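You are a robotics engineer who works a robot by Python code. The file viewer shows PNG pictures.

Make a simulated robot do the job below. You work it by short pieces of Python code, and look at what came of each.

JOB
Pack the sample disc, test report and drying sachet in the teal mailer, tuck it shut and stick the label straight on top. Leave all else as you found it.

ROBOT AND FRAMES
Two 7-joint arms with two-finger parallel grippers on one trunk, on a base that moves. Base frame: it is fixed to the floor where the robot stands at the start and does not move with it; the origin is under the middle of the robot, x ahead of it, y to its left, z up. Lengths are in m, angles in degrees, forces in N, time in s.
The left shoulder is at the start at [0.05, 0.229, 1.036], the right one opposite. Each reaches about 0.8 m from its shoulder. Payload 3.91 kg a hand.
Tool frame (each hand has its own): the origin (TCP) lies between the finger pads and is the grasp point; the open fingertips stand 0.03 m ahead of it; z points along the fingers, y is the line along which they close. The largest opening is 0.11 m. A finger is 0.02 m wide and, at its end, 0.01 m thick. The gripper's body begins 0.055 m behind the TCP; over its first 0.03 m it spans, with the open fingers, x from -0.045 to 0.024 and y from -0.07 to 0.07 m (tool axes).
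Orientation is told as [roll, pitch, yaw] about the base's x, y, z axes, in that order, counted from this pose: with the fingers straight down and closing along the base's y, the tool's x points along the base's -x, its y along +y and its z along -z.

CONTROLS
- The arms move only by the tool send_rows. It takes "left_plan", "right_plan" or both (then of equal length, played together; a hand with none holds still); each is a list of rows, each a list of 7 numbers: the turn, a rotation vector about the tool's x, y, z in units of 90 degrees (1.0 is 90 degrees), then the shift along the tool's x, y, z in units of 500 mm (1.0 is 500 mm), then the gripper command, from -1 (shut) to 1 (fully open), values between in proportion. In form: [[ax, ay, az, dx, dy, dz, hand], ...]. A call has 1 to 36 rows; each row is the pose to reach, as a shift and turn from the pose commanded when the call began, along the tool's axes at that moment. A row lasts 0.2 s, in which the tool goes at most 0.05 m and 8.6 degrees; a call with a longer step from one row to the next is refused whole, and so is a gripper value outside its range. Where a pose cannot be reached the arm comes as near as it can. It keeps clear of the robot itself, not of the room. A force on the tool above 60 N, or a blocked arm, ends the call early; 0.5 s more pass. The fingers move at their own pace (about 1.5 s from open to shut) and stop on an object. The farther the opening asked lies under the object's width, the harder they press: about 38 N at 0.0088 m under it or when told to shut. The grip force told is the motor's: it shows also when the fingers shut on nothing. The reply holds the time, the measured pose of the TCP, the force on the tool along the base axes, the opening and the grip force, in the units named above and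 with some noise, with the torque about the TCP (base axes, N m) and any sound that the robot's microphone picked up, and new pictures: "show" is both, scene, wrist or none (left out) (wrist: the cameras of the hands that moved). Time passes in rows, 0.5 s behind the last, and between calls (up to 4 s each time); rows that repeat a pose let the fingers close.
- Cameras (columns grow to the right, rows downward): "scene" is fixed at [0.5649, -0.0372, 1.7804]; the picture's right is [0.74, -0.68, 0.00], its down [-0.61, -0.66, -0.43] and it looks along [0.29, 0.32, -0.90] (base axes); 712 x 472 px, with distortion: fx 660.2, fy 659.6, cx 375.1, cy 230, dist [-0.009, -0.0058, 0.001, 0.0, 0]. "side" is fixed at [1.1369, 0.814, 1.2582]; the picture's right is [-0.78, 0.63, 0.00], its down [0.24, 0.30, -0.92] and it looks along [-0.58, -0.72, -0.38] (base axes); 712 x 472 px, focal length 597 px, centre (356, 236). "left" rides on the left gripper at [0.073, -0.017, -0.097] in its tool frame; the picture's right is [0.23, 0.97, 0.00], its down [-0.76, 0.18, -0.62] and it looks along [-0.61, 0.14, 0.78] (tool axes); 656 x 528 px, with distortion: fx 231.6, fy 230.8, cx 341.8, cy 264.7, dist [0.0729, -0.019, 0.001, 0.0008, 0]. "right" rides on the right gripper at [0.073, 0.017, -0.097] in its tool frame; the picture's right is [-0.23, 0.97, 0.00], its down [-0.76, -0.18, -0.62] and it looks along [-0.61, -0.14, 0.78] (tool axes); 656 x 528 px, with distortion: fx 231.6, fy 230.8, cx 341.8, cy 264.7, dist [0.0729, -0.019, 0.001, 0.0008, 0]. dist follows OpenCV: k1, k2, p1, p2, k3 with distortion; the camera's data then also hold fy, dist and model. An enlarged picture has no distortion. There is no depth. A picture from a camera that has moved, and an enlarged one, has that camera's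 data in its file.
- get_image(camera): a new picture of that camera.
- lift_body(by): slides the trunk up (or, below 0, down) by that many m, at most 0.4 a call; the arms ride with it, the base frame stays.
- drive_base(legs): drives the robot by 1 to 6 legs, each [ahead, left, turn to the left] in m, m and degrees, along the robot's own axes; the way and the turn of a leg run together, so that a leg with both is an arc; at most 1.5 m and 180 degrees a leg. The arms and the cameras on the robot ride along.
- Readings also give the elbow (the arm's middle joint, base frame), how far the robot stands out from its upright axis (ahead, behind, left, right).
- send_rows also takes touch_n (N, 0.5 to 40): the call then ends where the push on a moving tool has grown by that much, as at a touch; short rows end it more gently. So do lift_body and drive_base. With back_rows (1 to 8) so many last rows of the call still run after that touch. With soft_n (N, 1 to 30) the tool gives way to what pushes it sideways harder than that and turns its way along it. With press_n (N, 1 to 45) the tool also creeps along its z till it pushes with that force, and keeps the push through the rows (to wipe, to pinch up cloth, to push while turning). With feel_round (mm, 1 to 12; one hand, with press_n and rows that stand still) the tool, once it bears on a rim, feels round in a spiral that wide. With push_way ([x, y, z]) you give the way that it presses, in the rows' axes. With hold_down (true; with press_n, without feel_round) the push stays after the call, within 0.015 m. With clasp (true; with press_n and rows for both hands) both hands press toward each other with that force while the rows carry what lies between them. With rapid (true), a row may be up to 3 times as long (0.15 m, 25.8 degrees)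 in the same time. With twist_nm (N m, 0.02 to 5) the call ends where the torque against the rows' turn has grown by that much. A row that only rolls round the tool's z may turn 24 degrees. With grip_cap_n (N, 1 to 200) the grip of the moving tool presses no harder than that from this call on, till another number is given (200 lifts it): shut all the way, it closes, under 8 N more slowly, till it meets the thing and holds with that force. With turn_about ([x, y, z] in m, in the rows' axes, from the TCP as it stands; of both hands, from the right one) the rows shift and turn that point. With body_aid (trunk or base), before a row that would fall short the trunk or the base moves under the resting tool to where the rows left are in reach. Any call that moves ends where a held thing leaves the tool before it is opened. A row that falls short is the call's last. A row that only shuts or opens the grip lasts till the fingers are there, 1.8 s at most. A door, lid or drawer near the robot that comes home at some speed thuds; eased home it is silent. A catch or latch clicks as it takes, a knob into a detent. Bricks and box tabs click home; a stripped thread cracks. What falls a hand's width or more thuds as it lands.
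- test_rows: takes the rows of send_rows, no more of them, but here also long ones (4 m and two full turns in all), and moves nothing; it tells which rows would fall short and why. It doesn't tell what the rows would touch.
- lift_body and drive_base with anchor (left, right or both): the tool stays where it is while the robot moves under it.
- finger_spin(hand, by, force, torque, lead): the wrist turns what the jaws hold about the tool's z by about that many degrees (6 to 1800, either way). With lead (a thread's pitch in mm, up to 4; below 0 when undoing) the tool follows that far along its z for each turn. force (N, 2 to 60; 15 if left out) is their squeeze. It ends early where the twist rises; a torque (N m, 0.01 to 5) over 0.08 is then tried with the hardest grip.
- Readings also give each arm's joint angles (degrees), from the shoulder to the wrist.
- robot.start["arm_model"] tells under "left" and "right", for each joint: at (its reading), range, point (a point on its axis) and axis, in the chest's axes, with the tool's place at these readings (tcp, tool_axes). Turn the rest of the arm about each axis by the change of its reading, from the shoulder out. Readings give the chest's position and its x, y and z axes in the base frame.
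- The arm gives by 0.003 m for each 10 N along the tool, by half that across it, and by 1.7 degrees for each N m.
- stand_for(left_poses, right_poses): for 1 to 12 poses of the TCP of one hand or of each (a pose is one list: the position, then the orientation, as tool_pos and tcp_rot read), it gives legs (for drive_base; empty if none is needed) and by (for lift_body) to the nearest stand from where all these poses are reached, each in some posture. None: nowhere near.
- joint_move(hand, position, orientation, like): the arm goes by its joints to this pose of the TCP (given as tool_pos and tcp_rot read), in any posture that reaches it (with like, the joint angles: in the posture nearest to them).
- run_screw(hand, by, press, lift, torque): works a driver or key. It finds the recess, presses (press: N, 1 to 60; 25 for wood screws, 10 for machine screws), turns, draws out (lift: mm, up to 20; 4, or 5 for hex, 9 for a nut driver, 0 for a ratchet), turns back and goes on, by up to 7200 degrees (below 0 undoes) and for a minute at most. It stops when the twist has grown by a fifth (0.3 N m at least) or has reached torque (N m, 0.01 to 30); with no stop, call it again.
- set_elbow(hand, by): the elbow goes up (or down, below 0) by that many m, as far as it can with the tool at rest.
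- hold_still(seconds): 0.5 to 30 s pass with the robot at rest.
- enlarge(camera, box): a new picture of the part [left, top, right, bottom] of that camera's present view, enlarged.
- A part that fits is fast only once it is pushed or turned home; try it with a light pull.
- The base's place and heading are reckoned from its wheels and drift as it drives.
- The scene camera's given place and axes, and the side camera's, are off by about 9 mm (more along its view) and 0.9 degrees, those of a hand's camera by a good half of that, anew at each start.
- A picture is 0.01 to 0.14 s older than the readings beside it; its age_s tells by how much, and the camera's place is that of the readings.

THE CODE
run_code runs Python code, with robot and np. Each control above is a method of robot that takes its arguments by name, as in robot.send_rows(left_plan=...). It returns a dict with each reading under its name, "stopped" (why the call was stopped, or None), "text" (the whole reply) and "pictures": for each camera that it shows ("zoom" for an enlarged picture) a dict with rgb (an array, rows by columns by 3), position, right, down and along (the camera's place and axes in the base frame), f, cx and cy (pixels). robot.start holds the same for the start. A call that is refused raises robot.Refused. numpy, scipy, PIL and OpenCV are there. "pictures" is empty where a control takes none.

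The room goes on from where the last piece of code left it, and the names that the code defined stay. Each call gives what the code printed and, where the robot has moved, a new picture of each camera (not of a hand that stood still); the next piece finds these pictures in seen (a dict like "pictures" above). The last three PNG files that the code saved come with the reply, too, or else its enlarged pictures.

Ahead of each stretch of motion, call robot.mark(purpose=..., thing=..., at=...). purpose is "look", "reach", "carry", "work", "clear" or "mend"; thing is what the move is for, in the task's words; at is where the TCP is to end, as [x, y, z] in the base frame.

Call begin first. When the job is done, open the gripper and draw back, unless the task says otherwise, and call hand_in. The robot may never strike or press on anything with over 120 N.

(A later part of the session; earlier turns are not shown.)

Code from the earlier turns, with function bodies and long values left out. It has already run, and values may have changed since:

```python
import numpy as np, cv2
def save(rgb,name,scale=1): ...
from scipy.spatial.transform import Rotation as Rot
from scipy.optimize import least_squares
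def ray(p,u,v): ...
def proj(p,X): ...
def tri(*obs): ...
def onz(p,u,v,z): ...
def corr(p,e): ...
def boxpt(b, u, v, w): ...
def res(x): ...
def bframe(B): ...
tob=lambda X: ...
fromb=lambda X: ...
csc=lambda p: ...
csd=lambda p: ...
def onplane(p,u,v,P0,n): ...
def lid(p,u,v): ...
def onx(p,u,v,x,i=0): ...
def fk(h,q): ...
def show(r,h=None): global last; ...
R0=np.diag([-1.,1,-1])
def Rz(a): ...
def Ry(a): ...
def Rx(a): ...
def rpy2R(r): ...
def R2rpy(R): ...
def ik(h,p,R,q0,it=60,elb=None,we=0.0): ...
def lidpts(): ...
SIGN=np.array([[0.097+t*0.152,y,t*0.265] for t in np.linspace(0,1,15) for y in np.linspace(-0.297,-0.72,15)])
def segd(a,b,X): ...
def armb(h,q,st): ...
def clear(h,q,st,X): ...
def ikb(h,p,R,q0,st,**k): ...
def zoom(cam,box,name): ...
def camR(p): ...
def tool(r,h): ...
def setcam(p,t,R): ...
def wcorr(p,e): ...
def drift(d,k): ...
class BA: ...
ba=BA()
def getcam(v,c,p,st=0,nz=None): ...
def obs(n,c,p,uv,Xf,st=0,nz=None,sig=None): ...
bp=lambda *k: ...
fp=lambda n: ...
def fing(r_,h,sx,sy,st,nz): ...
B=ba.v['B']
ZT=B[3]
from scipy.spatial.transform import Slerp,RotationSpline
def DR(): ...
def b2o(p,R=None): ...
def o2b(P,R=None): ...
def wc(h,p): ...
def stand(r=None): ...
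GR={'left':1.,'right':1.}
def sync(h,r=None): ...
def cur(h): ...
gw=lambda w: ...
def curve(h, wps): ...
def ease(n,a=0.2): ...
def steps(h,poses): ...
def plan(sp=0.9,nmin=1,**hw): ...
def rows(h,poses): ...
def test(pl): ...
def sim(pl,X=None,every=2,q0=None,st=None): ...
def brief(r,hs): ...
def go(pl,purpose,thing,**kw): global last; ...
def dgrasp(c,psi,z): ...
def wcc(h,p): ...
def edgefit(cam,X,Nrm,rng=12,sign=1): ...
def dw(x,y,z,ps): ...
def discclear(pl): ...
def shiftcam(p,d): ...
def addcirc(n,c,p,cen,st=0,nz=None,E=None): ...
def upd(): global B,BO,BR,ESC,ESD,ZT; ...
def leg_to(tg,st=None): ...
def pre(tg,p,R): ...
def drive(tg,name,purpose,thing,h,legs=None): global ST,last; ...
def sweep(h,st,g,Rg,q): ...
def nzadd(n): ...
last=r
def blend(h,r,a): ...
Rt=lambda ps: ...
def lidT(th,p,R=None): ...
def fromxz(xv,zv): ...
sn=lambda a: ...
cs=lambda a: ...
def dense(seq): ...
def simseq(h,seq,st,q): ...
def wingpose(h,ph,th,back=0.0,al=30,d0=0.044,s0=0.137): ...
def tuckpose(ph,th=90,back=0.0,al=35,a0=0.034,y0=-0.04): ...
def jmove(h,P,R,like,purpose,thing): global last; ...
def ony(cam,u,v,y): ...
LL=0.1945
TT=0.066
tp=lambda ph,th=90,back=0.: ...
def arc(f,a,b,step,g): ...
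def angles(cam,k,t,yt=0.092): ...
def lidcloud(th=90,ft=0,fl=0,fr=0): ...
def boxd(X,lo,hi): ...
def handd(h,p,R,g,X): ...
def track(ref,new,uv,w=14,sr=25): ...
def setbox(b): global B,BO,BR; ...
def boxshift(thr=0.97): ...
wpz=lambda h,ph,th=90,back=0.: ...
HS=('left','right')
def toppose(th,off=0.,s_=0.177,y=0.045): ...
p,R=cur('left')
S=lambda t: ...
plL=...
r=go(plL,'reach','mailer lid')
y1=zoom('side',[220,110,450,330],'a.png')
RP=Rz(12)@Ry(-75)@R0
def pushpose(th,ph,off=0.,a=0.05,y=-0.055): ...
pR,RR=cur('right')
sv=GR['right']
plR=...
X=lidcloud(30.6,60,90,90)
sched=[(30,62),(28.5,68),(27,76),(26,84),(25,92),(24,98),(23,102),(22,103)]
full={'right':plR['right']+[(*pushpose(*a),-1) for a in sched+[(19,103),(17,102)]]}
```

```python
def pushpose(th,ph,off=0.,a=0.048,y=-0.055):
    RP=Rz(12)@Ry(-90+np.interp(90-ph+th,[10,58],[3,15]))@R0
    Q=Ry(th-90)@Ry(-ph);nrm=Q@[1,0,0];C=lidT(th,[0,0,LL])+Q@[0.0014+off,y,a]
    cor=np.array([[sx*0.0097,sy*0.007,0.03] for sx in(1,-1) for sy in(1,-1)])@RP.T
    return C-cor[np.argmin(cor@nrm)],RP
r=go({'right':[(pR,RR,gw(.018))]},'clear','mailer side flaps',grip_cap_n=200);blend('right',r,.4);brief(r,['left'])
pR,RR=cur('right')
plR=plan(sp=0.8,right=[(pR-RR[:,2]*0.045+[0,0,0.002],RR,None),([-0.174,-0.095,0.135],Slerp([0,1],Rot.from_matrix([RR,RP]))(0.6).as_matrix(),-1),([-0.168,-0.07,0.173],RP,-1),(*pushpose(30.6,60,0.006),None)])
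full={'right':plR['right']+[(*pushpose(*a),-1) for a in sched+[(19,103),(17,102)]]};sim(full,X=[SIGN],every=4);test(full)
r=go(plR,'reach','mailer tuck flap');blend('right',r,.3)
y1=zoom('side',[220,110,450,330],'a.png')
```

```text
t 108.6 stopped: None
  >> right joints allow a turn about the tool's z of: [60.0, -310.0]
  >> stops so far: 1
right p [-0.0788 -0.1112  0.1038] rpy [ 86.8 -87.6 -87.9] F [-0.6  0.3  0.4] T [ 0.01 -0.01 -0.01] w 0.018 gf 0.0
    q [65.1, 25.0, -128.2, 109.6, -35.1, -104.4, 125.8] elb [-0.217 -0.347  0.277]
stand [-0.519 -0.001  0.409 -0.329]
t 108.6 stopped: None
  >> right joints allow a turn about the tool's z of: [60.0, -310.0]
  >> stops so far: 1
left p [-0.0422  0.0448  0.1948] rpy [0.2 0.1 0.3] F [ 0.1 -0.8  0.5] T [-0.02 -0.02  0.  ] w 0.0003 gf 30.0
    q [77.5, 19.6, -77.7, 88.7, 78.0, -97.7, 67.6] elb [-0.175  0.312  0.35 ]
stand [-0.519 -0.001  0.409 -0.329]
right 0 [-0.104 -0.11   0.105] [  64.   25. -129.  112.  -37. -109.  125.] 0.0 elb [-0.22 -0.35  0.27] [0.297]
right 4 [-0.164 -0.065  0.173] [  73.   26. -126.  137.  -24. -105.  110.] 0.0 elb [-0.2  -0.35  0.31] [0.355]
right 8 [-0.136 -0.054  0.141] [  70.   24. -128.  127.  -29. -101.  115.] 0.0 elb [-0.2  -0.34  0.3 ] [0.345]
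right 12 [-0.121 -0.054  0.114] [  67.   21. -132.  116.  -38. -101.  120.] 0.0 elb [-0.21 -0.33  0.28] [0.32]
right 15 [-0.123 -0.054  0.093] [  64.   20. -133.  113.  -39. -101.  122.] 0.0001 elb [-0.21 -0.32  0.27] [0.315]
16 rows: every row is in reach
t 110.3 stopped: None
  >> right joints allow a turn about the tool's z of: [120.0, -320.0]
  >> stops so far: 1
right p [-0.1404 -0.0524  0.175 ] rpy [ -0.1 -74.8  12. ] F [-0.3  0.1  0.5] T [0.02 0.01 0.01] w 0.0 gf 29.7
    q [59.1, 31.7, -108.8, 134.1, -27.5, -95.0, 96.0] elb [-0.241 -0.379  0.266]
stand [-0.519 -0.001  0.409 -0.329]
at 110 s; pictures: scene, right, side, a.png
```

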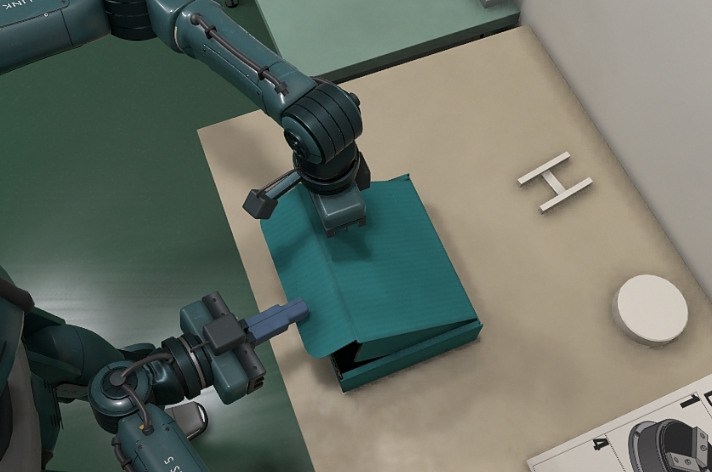

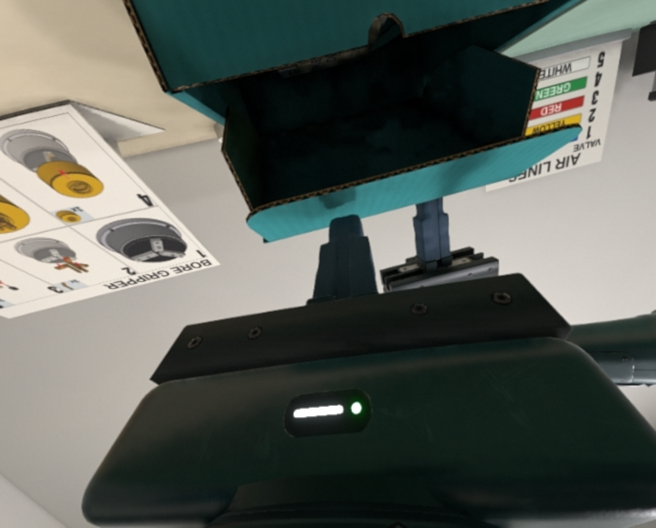

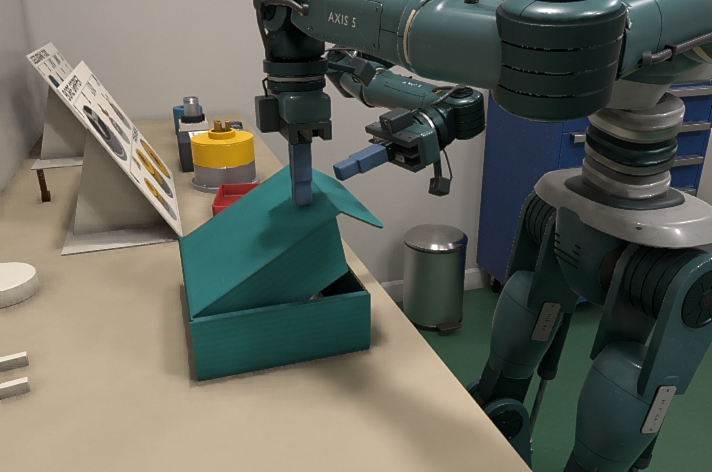

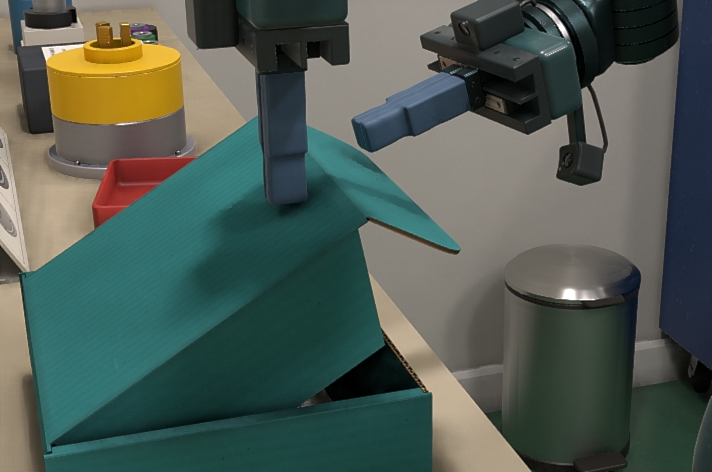

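```python
sched=[(30.6,60),(30,65),(29.2,71),(28.3,77),(27.4,83),(26.4,89),(25.4,94),(24.4,98.5),(23.4,101.5),(22.5,103),(22,103.5)]
pl={'right':[(*pushpose(*a),-1) for a in sched],'left':[(*toppose(a[0]),-1) for a in sched]};test(pl)
r=go(pl,'work','mailer tuck flap')
y1=zoom('side',[270,170,420,320],'a.png')
y2=zoom('right',[150,80,600,300],'b.png')
```

```text
11 rows: every row is in reach
t 112.8 stopped: None
  >> left joints allow a turn about the tool's z of: [240.0, -110.0]
  >> right joints allow a turn about the tool's z of: [70.0, -310.0]
  >> stops so far: 1
right p [-0.1231 -0.0538  0.1102] rpy [ -0.9 -87.   12.9] F [-2.3  1.3  2. ] T [ 0.03 -0.05  0.02] w 0.0 gf 29.1
    q [52.4, 29.5, -115.8, 115.6, -48.8, -90.1, 109.0] elb [-0.255 -0.365  0.233]
left p [-0.0553  0.0455  0.1705] rpy [0.2 0.1 0.3] F [-0.   0.9  0.2] T [-0.02  0.02 -0.02] w 0.0003 gf 29.3
    q [75.4, 20.7, -79.9, 91.5, 76.6, -95.2, 69.5] elb [-0.182  0.316  0.339]
stand [-0.519 -0.     0.409 -0.324]
at 113 s; pictures: scene, right, left, side, a.png, b.png
```

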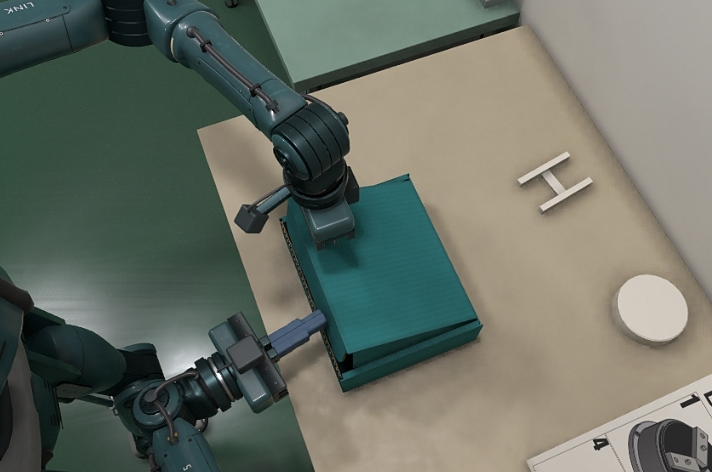

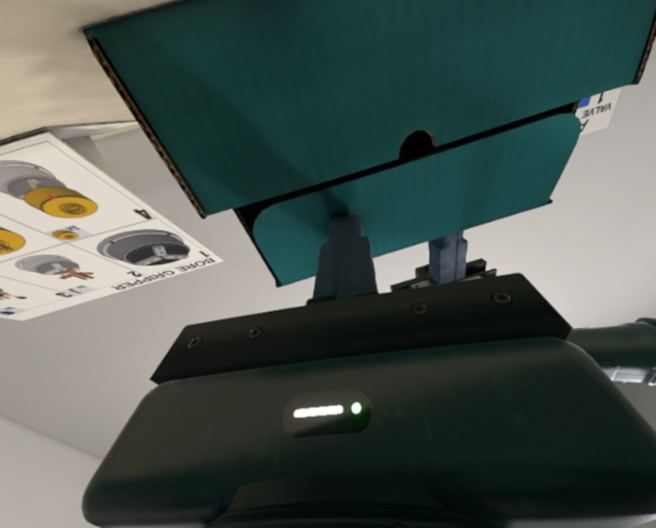

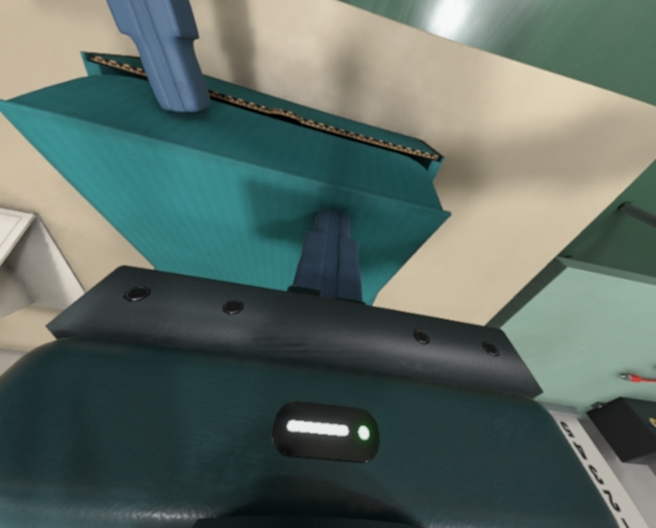

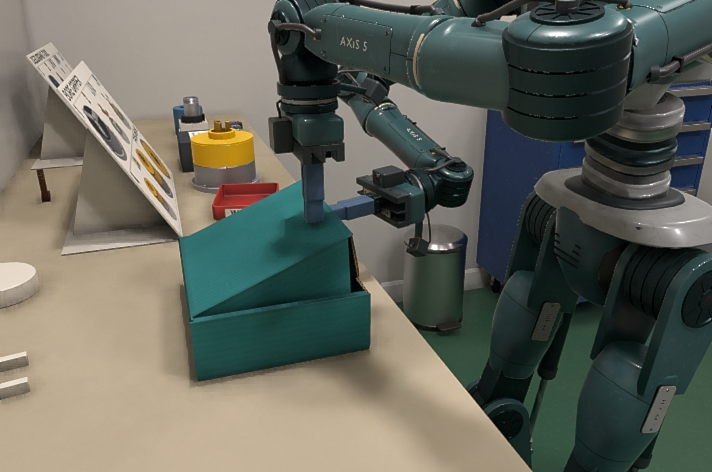

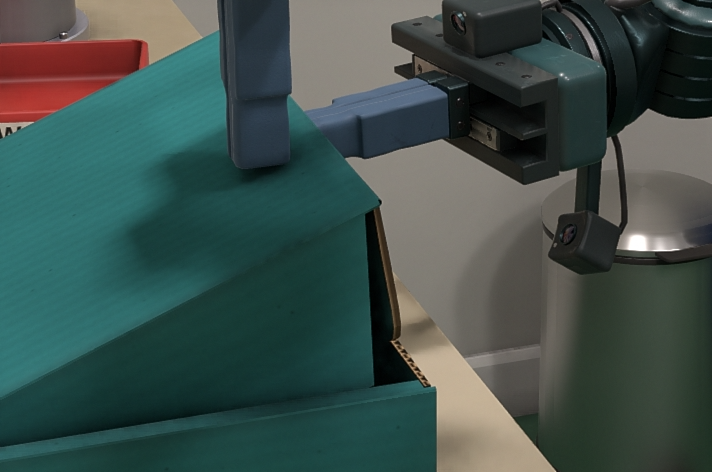

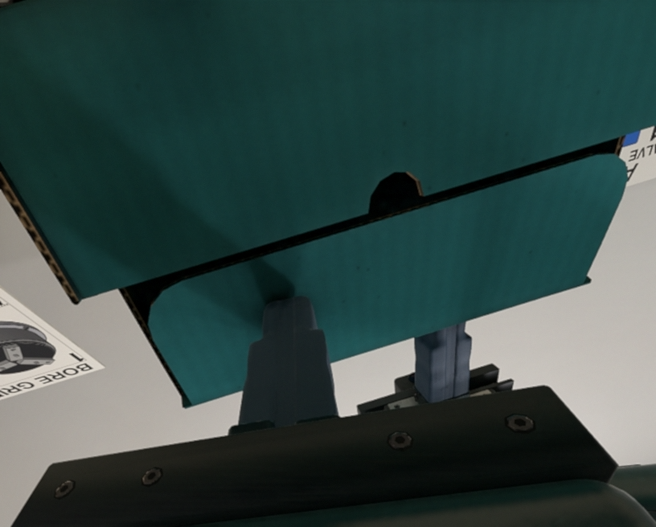

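```python
y3=zoom('left',[190,70,460,200],'a.png')
print(ony(csd(y1),378,203,0.112),ony(csd(y1),400,335,0.097),ony(csd(y1),423,385,0.12))
```

```text
[-0.082   0.112   0.1444] [-0.0948  0.097   0.0836] [-0.0959  0.12    0.0739]
at 113 s; pictures: a.png
```

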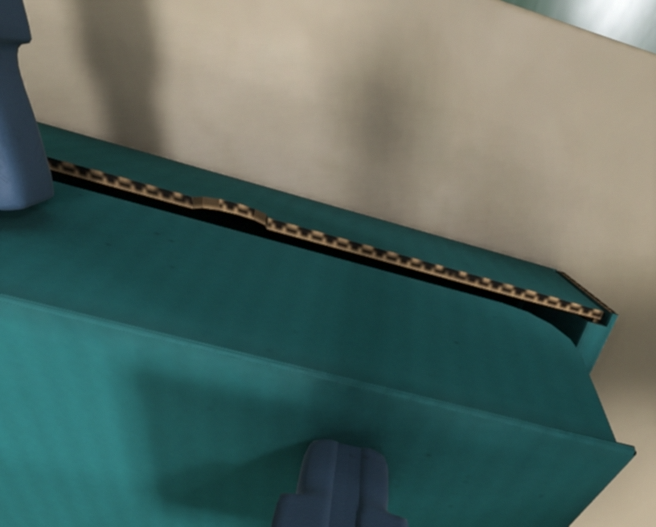

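```python
sched=[(21.5,104.3),(20.5,104.5),(19.3,104.3),(18,103.8),(16.8,103.2),(16,102.8)]
pl={'right':[(*pushpose(*a),-1) for a in sched],'left':[(*toppose(a[0]),-1) for a in sched]}
print(pl['right'][-1][0])
r=go(pl,'work','mailer tuck flap')
y1=zoom('side',[270,190,420,340],'a.png')
y3=zoom('left',[60,20,480,230],'b.png')
```

```text
[-0.1225 -0.0543  0.09  ]
t 114.5 stopped: None
  >> left joints allow a turn about the tool's z of: [240.0, -110.0]
  >> right joints allow a turn about the tool's z of: [70.0, -300.0]
  >> stops so far: 1
right p [-0.1222 -0.0542  0.0882] rpy [ -0.1 -87.   12.3] F [-3.7  1.3  1.9] T [ 0.05 -0.06  0.05] w 0.0 gf 29.2
    q [50.8, 28.3, -117.1, 111.7, -50.4, -89.9, 111.8] elb [-0.258 -0.36   0.225]
left p [-0.0625  0.0464  0.1523] rpy [0.2 0.1 0.3] F [ 0.1  0.1 -0.4] T [-0.01  0.02  0.  ] w 0.0003 gf 30.0
    q [73.5, 21.1, -80.9, 92.4, 74.8, -93.6, 70.2] elb [-0.178  0.32   0.327]
stand [-0.519  0.001  0.41  -0.329]
at 114 s; pictures: scene, right, left, side, a.png, b.png
```

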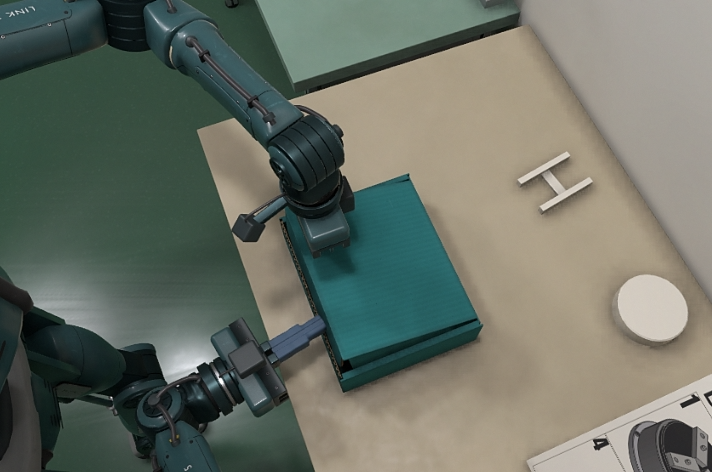

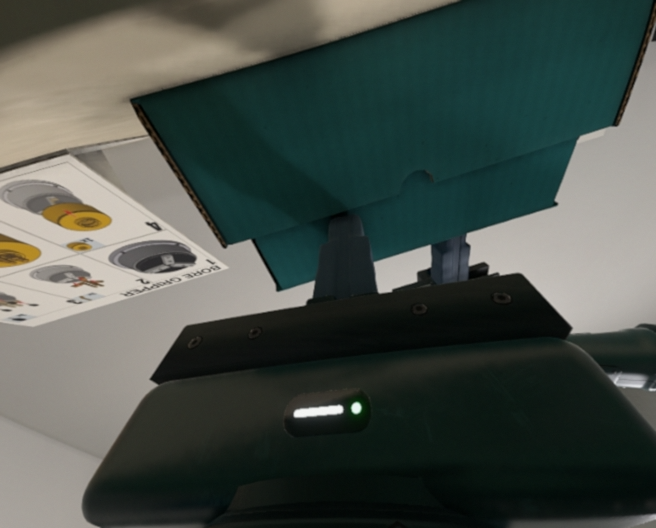

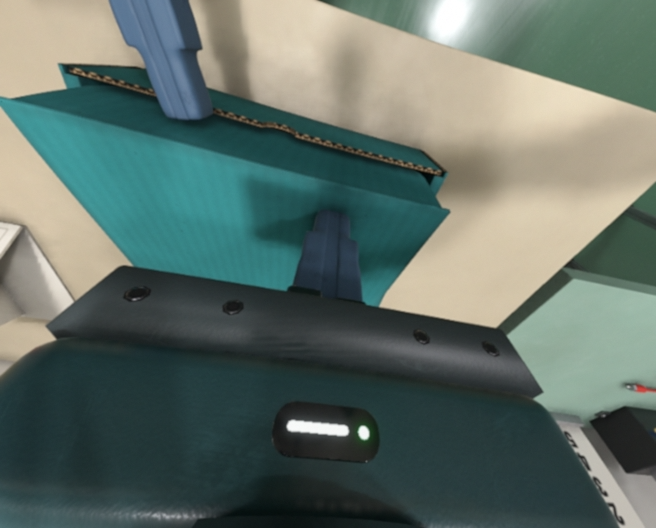

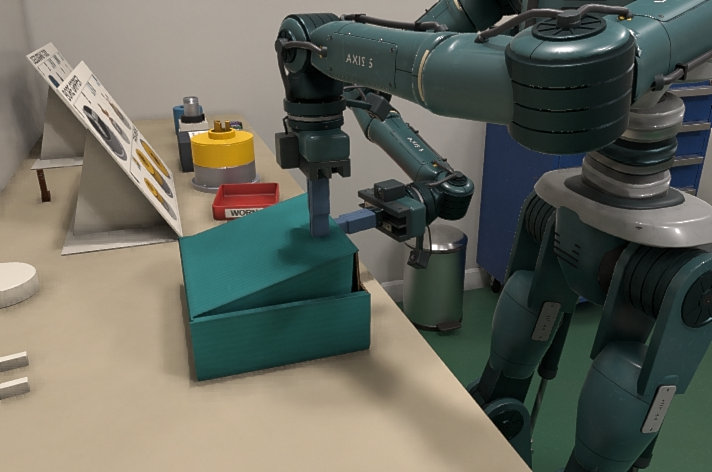

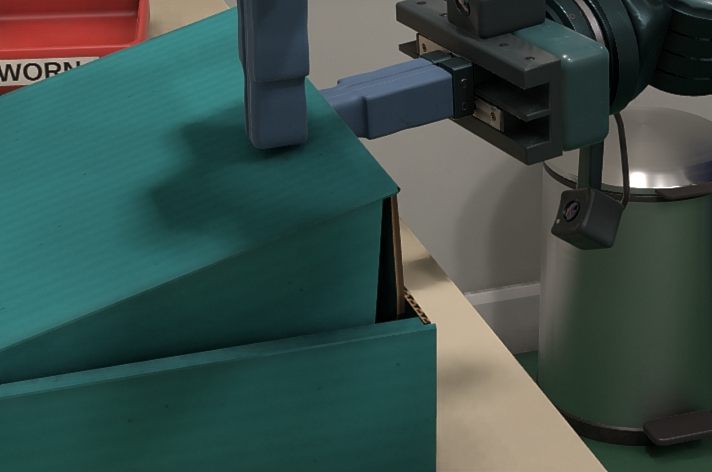

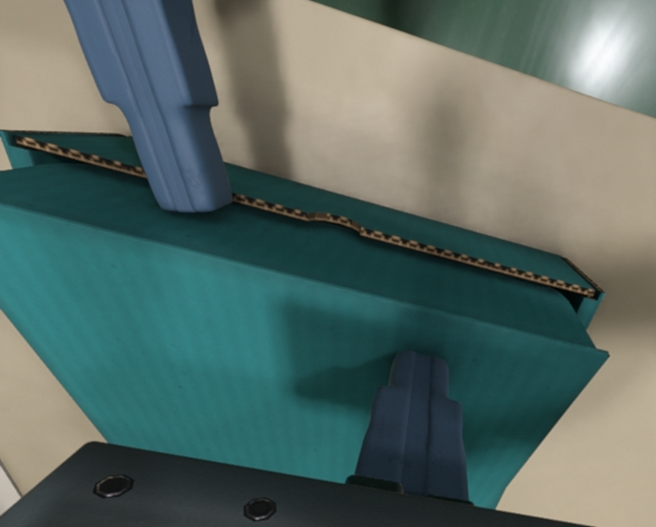

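```python
p,R=cur('right');n=10
pl={'left':[(*toppose(16-16.5*u),-1) for u in ease(n)],'right':[(p+[-0.04*(i+1)/n,-0.008*(i+1)/n,0.012*(i+1)/n],R,-1) for i in range(n)]};test(pl)
r=go(pl,'work','mailer lid',touch_n=14)
y1=zoom('side',[160,190,420,390],'a.png')
```

```text
10 rows: every row is in reach
t 117.0 stopped: None
  >> left joints allow a turn about the tool's z of: [240.0, -120.0]
  >> right joints allow a turn about the tool's z of: [70.0, -300.0]
  >> stops so far: 1
left p [-0.068   0.0454  0.1033] rpy [-0.  -0.1  0.1] F [ 0.4 -0.1  2.8] T [ 0.01 -0.01  0.01] w 0.0003 gf 29.4
    q [68.9, 21.1, -83.5, 91.5, 70.4, -89.3, 69.9] elb [-0.19   0.321  0.303]
right p [-0.1618 -0.0622  0.1028] rpy [ -0.7 -87.   12.7] F [ 0.6 -0.3  0.1] T [-0.01  0.02  0.  ] w 0.0 gf 29.7
    q [49.0, 30.3, -119.5, 118.9, -53.8, -95.3, 108.1] elb [-0.269 -0.37   0.221]
stand [-0.519 -0.     0.408 -0.324]
at 117 s; pictures: scene, right, left, side, a.png
```

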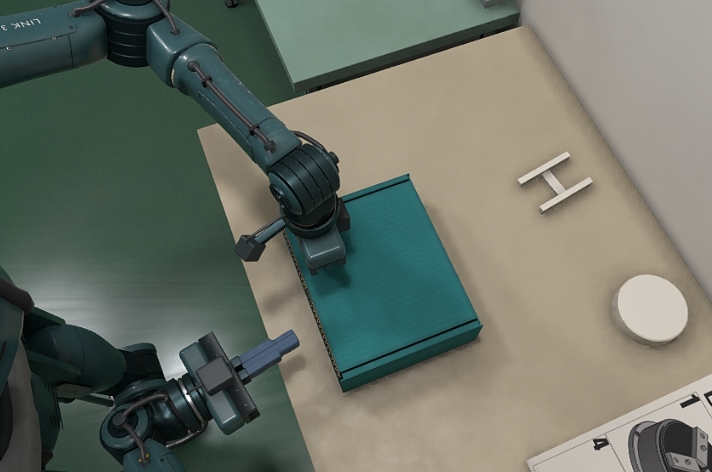

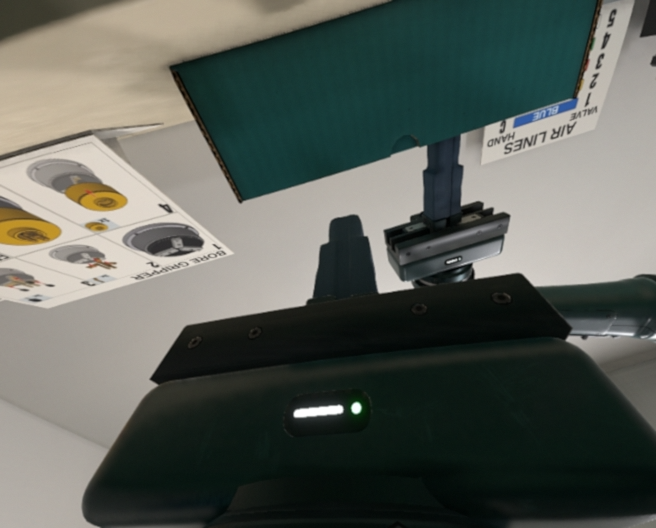

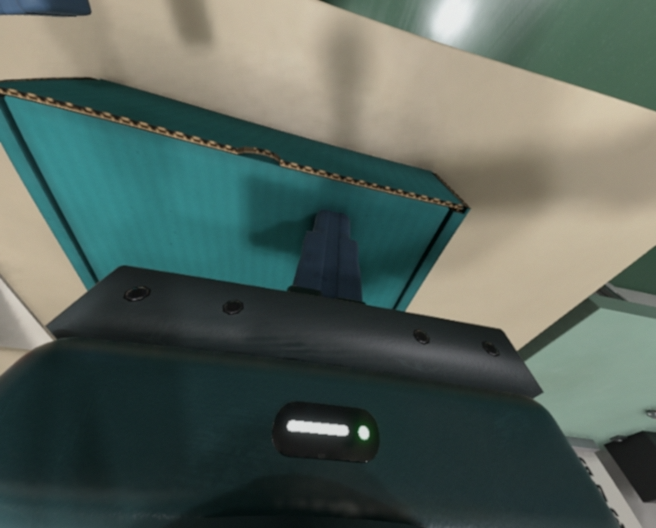

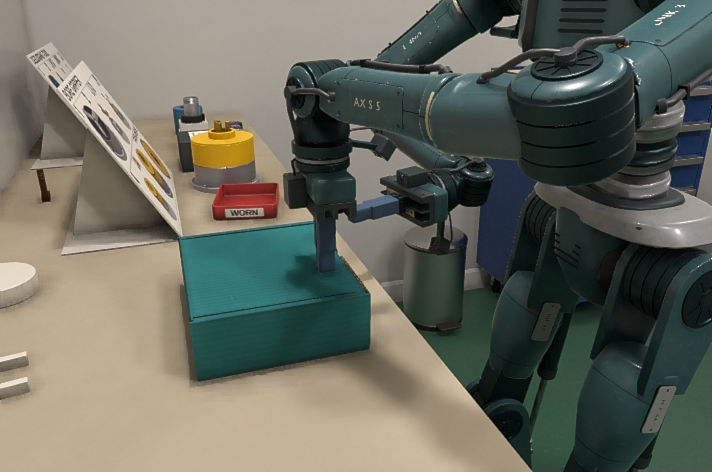

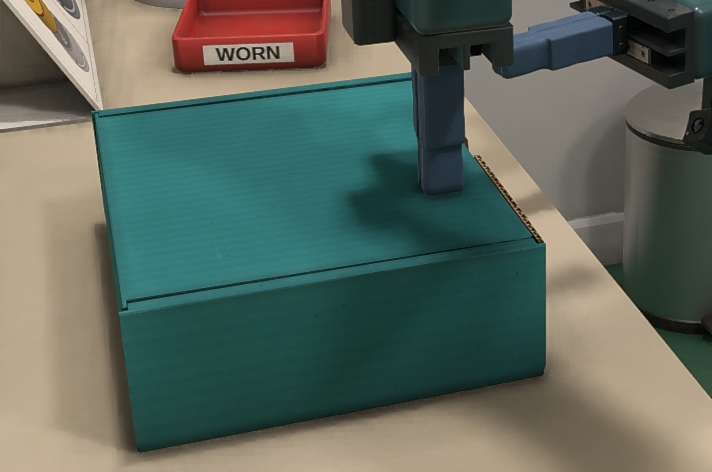

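```python
RL=lambda yaw=0,pit=0:Rz(yaw)@Ry(pit)@fromxz([0,-1,0],[1,0,0])
pl=plan(sp=0.9,left=[([-0.066,0.05,0.135],R0,None),([0.0,0.23,0.18],Rz(-30)@R0,None)],right=[([-0.175,-0.25,0.14],Slerp([0,1],Rot.from_matrix([cur('right')[1],RL(0,8)]))(0.5).as_matrix(),None),([-0.16,-0.45,0.15],RL(0,8),gw(.03))])
sim(pl,X=[SIGN],every=4);test(pl)
q={h:np.array(last[h+'_joint angles']) for h in HS}
for h in HS:
    for p,R,g in pl[h]:q[h],e=ikb(h,p,R,q[h],stand())
for st in([-0.52,-0.18,0.41,0],):
    p,R,_=armb('right',q['right'],st)
    simseq('right',[('',p,R),('pre',[-0.13,-0.782,0.078],RL()),('g',[-0.085,-0.782,0.075],RL()),('up',[-0.11,-0.782,0.14],RL()),('back',[-0.24,-0.74,0.15],RL()),('mid',[-0.24,-0.45,0.15],RL()),('mid',[-0.15,-0.2,0.15],RL()),('box',[-0.066,0,0.13],RL(0,8)),('box',[-0.066,0,0.092],RL(0,8))],st,q['right'])
    p,R,_=armb('left',q['left'],st)
    simseq('left',[('',p,R),('press',[0.045,0,0.104],Rz(-30)@R0),('wipe',[-0.05,0,0.104],Rz(-30)@R0)],st,q['left'])
r=go(pl,'clear','mailer lid')
y1=zoom('side',[160,190,420,390],'a.png')
```

```text
left 0 [-0.068  0.046  0.113] [ 70.  21. -83.  92.  71. -90.  70.] 0.0 elb [-0.19  0.32  0.31] [0.34]
left 4 [-0.059  0.067  0.153] [ 74.  25. -81.  94.  75. -93.  61.] 0.0 elb [-0.19  0.34  0.33] [0.369]
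left 8 [-0.036  0.129  0.173] [ 76.  33. -79.  94.  79. -94.  42.] 0.0 elb [-0.2   0.38  0.35] [0.42]
left 12 [-0.004  0.218  0.18 ] [ 77.  42. -78.  89.  81. -93.  17.] 0.0 elb [-0.23  0.42  0.36] [0.492]
left 13 [-0.    0.23  0.18] [ 77.  43. -78.  87.  81. -93.  14.] 0.0 elb [-0.23  0.42  0.36] [0.502]
right 0 [-0.164 -0.076  0.106] [  50.   33. -121.  121.  -54.  -96.  105.] 0.0 elb [-0.27 -0.38  0.23] [0.346]
right 4 [-0.174 -0.188  0.132] [  62.   54. -133.  134.  -57.  -91.   87.] 0.0 elb [-0.31 -0.47  0.3 ] [0.342]
right 8 [-0.173 -0.316  0.145] [  79.   83. -147.  133.  -66.  -69.   71.] 0.0 elb [-0.43 -0.54  0.38] [0.336]
right 12 [-0.162 -0.436  0.15 ] [  85.  103. -140.  122.  -78.  -46.   61.] 0.0 elb [-0.53 -0.53  0.4 ] [0.328]
right 13 [-0.16 -0.45  0.15] [  85.  104. -139.  120.  -80.  -45.   61.] 0.0 elb [-0.53 -0.53  0.4 ] [0.326]
14 rows: every row is in reach
   right pre [-0.13 -0.78  0.08] [  67.   75. -147.   70.  -80.  -77.  101.] 0.0 elb [-0.39 -0.71  0.36]
   right g [-0.08 -0.78  0.08] [  67.   70. -145.   64.  -77.  -73.  104.] 0.0 elb [-0.37 -0.7   0.35]
   right up [-0.11 -0.78  0.14] [  87.   88. -146.   81.  -94.  -60.  100.] 0.0 elb [-0.45 -0.72  0.39]
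   right back [-0.24 -0.74  0.15] [  83.  113. -143.  100. -110.  -59.   95.] 0.0 elb [-0.58 -0.7   0.41]
   right mid [-0.24 -0.45  0.15] [  57.   66. -143.  136.  -75. -103.   32.] 0.0 elb [-0.37 -0.69  0.32]
   right mid [-0.15 -0.2   0.15] [  50.   16. -113.  116.  -46. -112.    9.] 0.0 elb [-0.24 -0.48  0.21]
   right box [-0.07  0.    0.13] [ 49. -18. -99.  68. -30. -91.  10.] 0.0 elb [-0.26 -0.29  0.22]
   right box [-0.07  0.    0.09] [  45.  -20. -102.   61.  -32.  -88.   15.] 0.0 elb [-0.27 -0.29  0.21]
   left press [0.05 0.   0.1 ] [ 73.  27. -82.  67.  76. -84.   9.] 0.0 elb [-0.2   0.17  0.33]
   left wipe [-0.05  0.    0.1 ] [ 69.  40. -83.  96.  74. -85.  25.] 0.0 elb [-0.24  0.23  0.32]
t 120.3 stopped: None
  >> left joints allow a turn about the tool's z of: [180.0, -160.0]
  >> right joints allow a turn about the tool's z of: [110.0, -230.0]
  >> stops so far: 1
left p [-0.0012  0.2318  0.1784] rpy [ -0.3  -0.2 -29.8] F [ 0.4  0.4 -0.9] T [-0.04  0.02 -0.03] w 0.0003 gf 29.3
    q [76.8, 43.0, -77.7, 87.5, 80.5, -92.5, 13.7] elb [-0.233  0.425  0.359]
right p [-0.1613 -0.4498  0.1485] rpy [-82.    0.   89.9] F [ 0.8 -0.2  0.5] T [-0.    0.01 -0.01] w 0.0279 gf 0.2
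    q [55.2, 98.9, -114.9, 119.4, -77.3, -53.1, 63.0] elb [-0.502 -0.539  0.42 ]
stand [-0.519 -0.     0.408 -0.329]
at 120 s; pictures: scene, right, left, side, a.png
```

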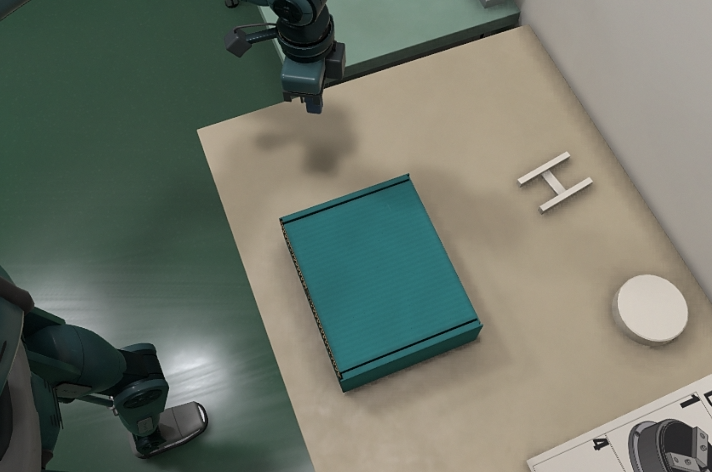

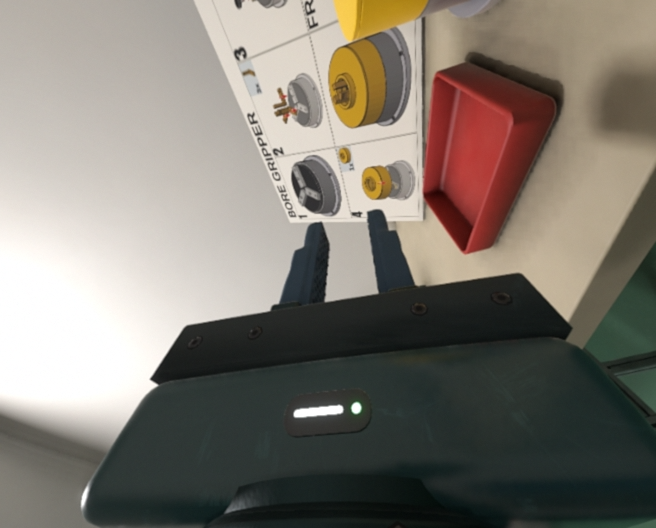

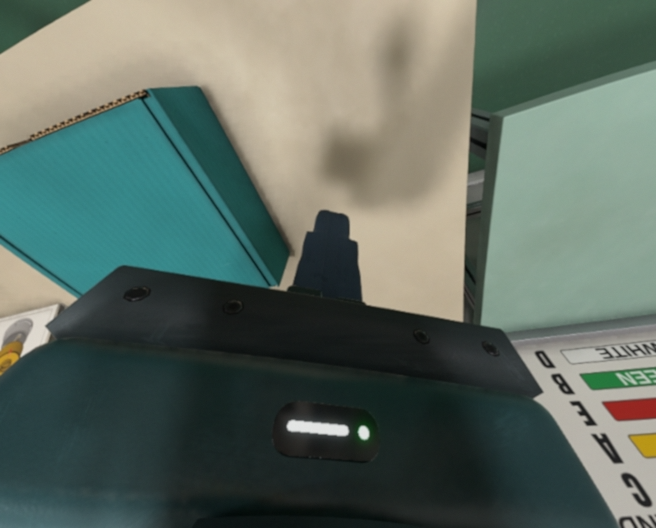

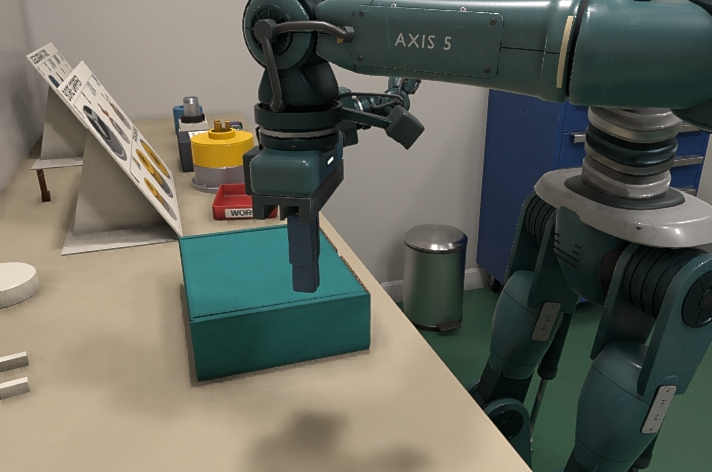

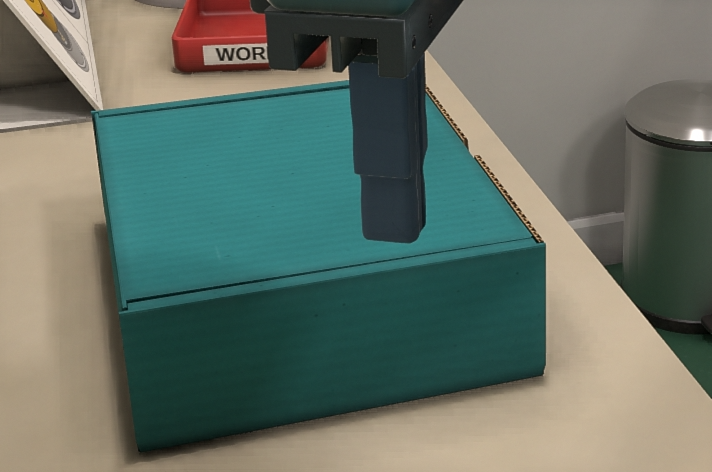

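```python
setbox(boxshift(0.95));BC=B.copy()
r=drive([-0.525,-0.135,stand()[3]],'D','reach','label','right')
V11=None;R11=r
e1=zoom('left',[150,0,656,300],'a.png')
e2=zoom('right',[250,0,600,280],'b.png')
e3=zoom('scene',[300,130,420,240],'c.png')
```

```text
(-1, 1, 1) [-2.1 -0.2] 0.92   (-1, 1, 0) [-2.9  0.2] 1.0   (1, 1, 0) [2.  3.2] 0.95   (-1, -1, 1) [23.1 23.9] 0.62   (-1, 1, 1) [ 1.6 -0.3] 0.9   (-1, -1, 0) [ 1.1 -0.1] 0.99   (-1, -1, 1) [0.7 0.3] 0.89   (1, -1, 0) [-7.  5.] 0.97
shift [ 0.001  -0.0006] -0.2 res 8.41
t 122.2 stopped: None
  >> stops so far: 1
left p [-0.007   0.0958  0.1801] rpy [ -0.2  -0.2 -29.9] F [-0.9 -0.  -1. ] T [-0.02  0.02  0.  ] w 0.0003 gf 29.2
    q [76.9, 42.8, -77.7, 87.5, 80.4, -92.6, 13.8] elb [-0.237  0.289  0.36 ]
right p [-0.1679 -0.5834  0.1488] rpy [-82.   -0.1  89.8] F [-0.4  0.2 -1. ] T [ 0.   -0.01 -0.03] w 0.0279 gf 0.0
    q [55.2, 98.8, -115.0, 119.5, -77.1, -53.3, 62.9] elb [-0.509 -0.671  0.42 ]
stand [-0.525 -0.135  0.41  -0.36 ]
at 122 s; pictures: scene, right, left, side, a.png, b.png, c.png
```

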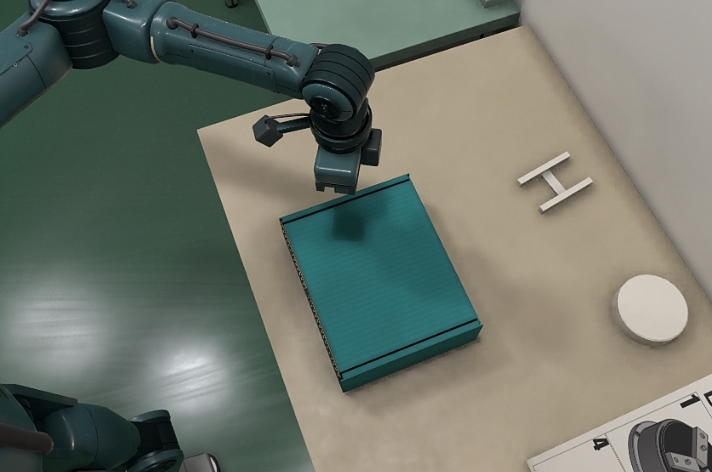

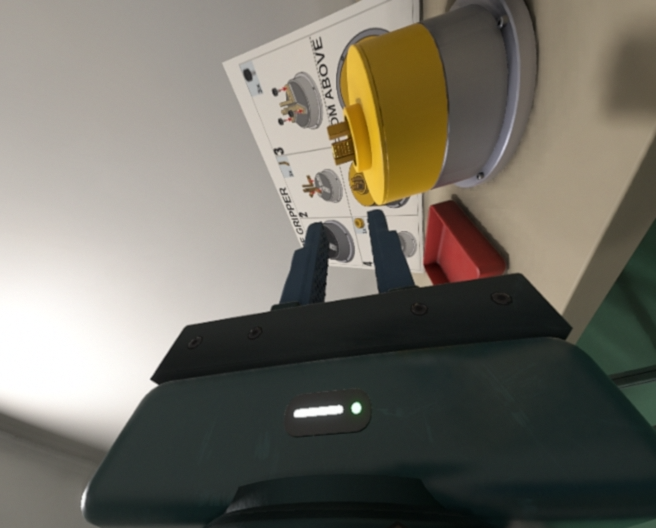

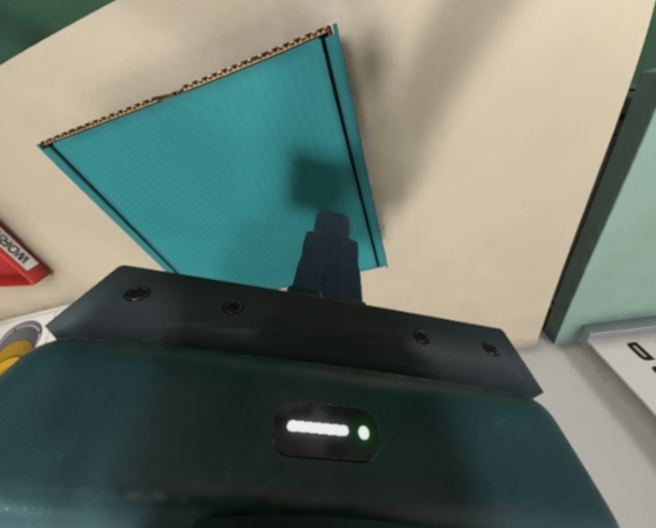

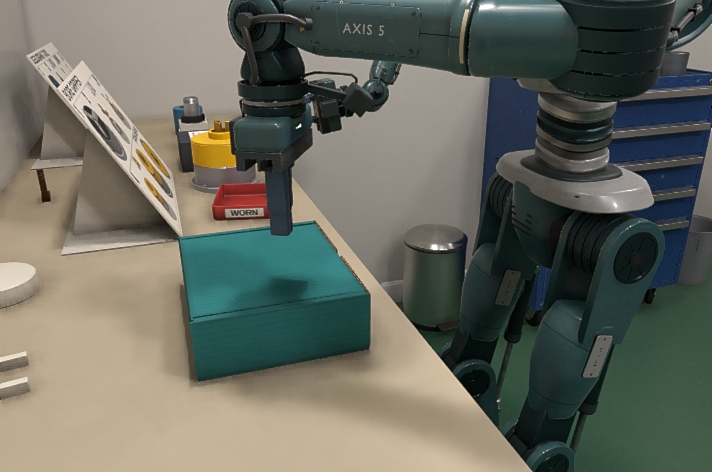

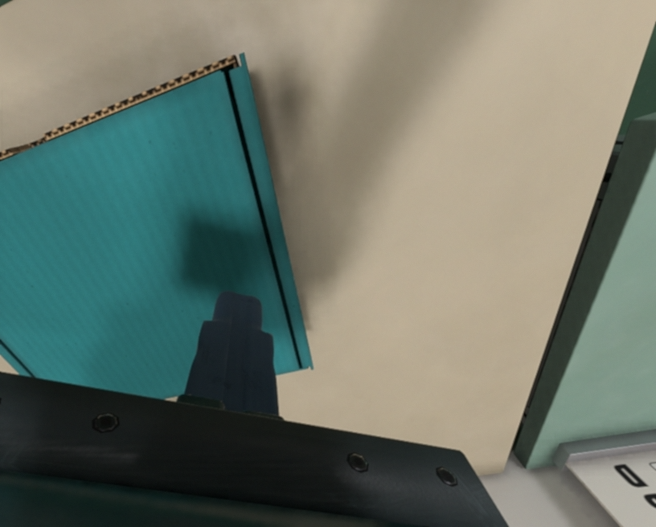

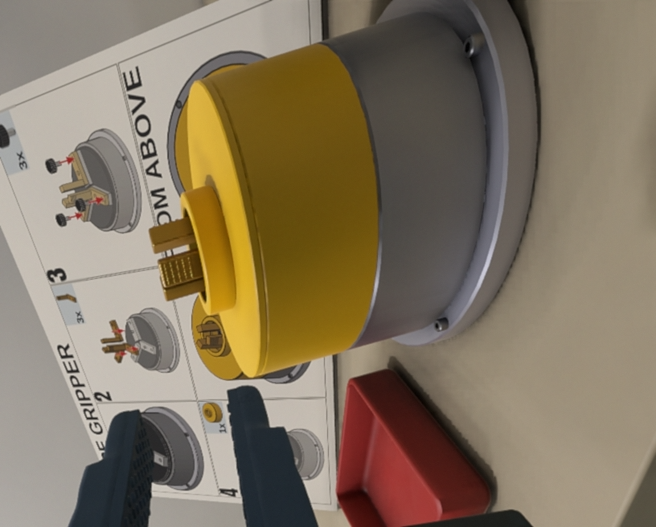

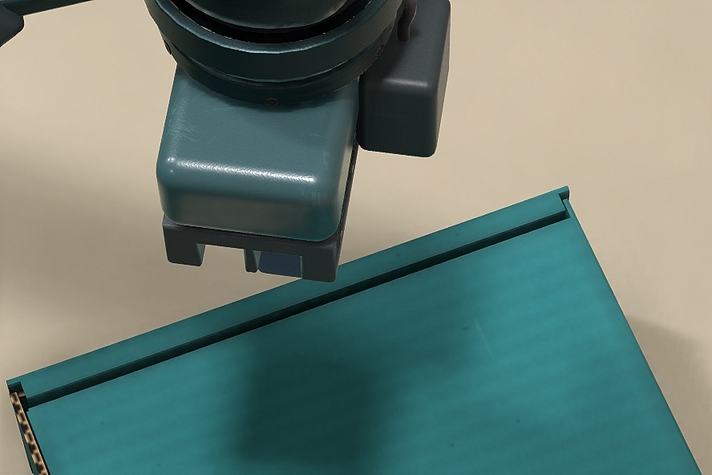

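```python
e4=zoom('left',[10,110,110,190],'a.png')
O=[(e1,(244,53),(-1,1,1)),(e1,(313,369),(1,1,1)),(seen['left'],(37,145.5),(-1,-1,1))]
d0=ba.v['dD'].copy()
def f(x):
    v=dict(ba.v);v['dD']=x[:3];v['nn']=np.r_[0,0,x[3],0,0,0]
    return np.concatenate([proj(getcam(v,'left',p,'D','nn'),boxpt(B,*k))[0]-uv for p,uv,k in O])
o=least_squares(f,np.r_[d0,0],x_scale=1e-3);print(d0,o.x,o.fun.round(1))
ba.v['dD']=o.x[:3].copy()
print([tob(onz(csc(e3),u,v,ZT+B[6])) for u,v in[(6,380),(568,185)]])
LB=np.array([tob(ba.v[k]) for k in('lFL','lFR','lBR','lBL')]);print(LB)
pl=plan(sp=0.9,right=[([-0.165,-0.74,0.115],RL(0,3),None),([-0.14,-0.782,0.098],RL(),None)]);sim(pl,X=[SIGN]);test(pl)
```

```text
[ 0.0036 -0.0057  0.0124] [ 0.0029 -0.0051  0.0122  0.0008] [-0.2  0.4  0.6 -0.4 -0.3 -0.2]
[array([-0.1001,  0.1245,  0.0736]), array([0.101 , 0.1245, 0.0736])]
[[-0.073  -0.7443  0.0746]
 [-0.0728 -0.8201  0.0752]
 [ 0.0397 -0.8181  0.077 ]
 [ 0.0405 -0.7447  0.0751]]
right 0 [-0.169 -0.61   0.145] [  55.   99. -115.  114.  -82.  -53.   70.] 0.0 elb [-0.51 -0.67  0.42] [0.332]
right 2 [-0.167 -0.691  0.129] [  54.   96. -117.   96.  -92.  -58.   89.] 0.0 elb [-0.5  -0.67  0.41] [0.323]
right 4 [-0.155 -0.763  0.106] [  51.   86. -120.   73.  -94.  -67.  105.] 0.0001 elb [-0.45 -0.67  0.38] [0.305]
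right 5 [-0.14  -0.782  0.098] [  50.   80. -121.   63.  -92.  -70.  110.] 0.0 elb [-0.43 -0.67  0.36] [0.291]
6 rows: every row is in reach
at 122 s; pictures: scene, side, a.png
```

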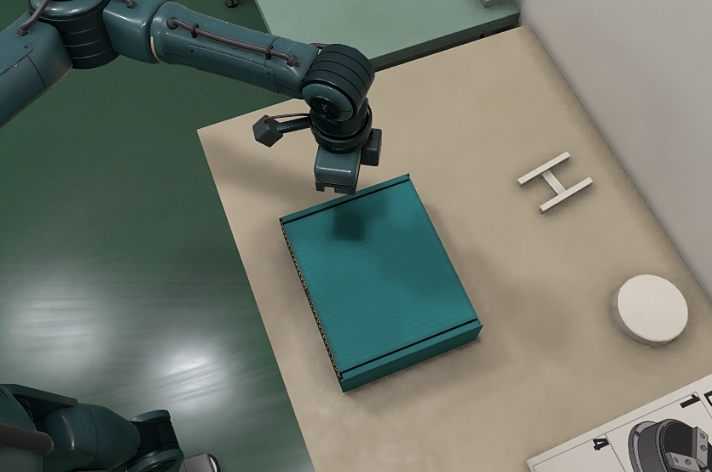

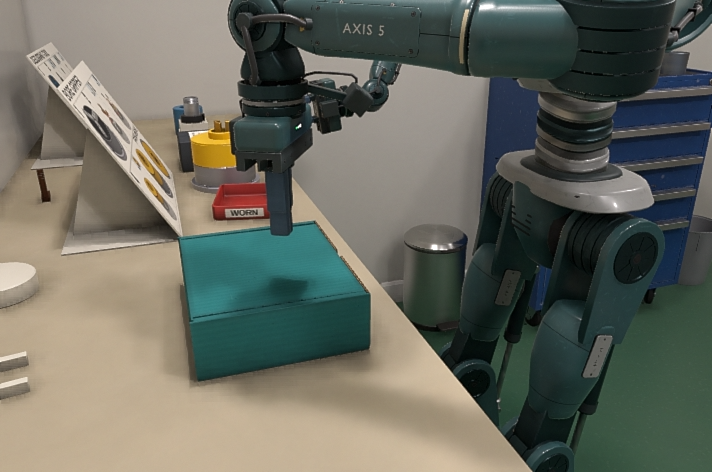

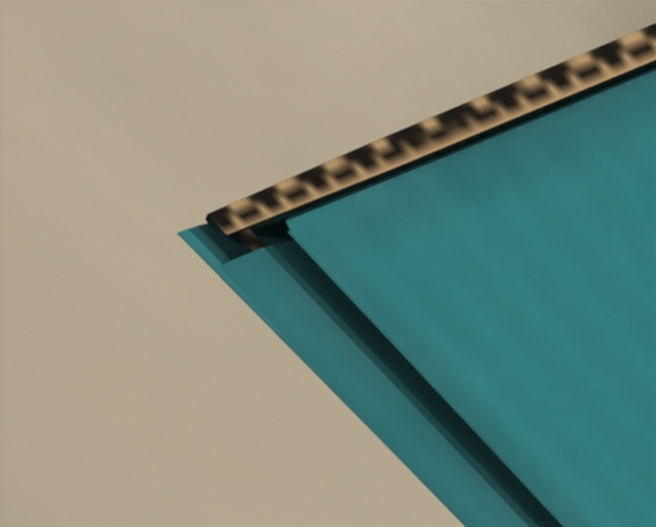

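```python
r=go(pl,'reach','label');blend('right',r,.5);R12=r
l1=zoom('right',[270,20,500,260],'a.png')
```

```text
t 124.0 stopped: None
  >> right joints allow a turn about the tool's z of: [60.0, -280.0]
  >> stops so far: 1
right p [-0.1403 -0.7832  0.098 ] rpy [-90.2   0.   90. ] F [-0.  -0.5  0.5] T [ 0.01  0.   -0.03] w 0.0279 gf 0.0
    q [46.5, 80.3, -116.4, 62.7, -93.2, -69.6, 110.1] elb [-0.437 -0.668  0.355]
stand [-0.526 -0.136  0.409 -0.38 ]
at 124 s; pictures: scene, right, side, a.png
```

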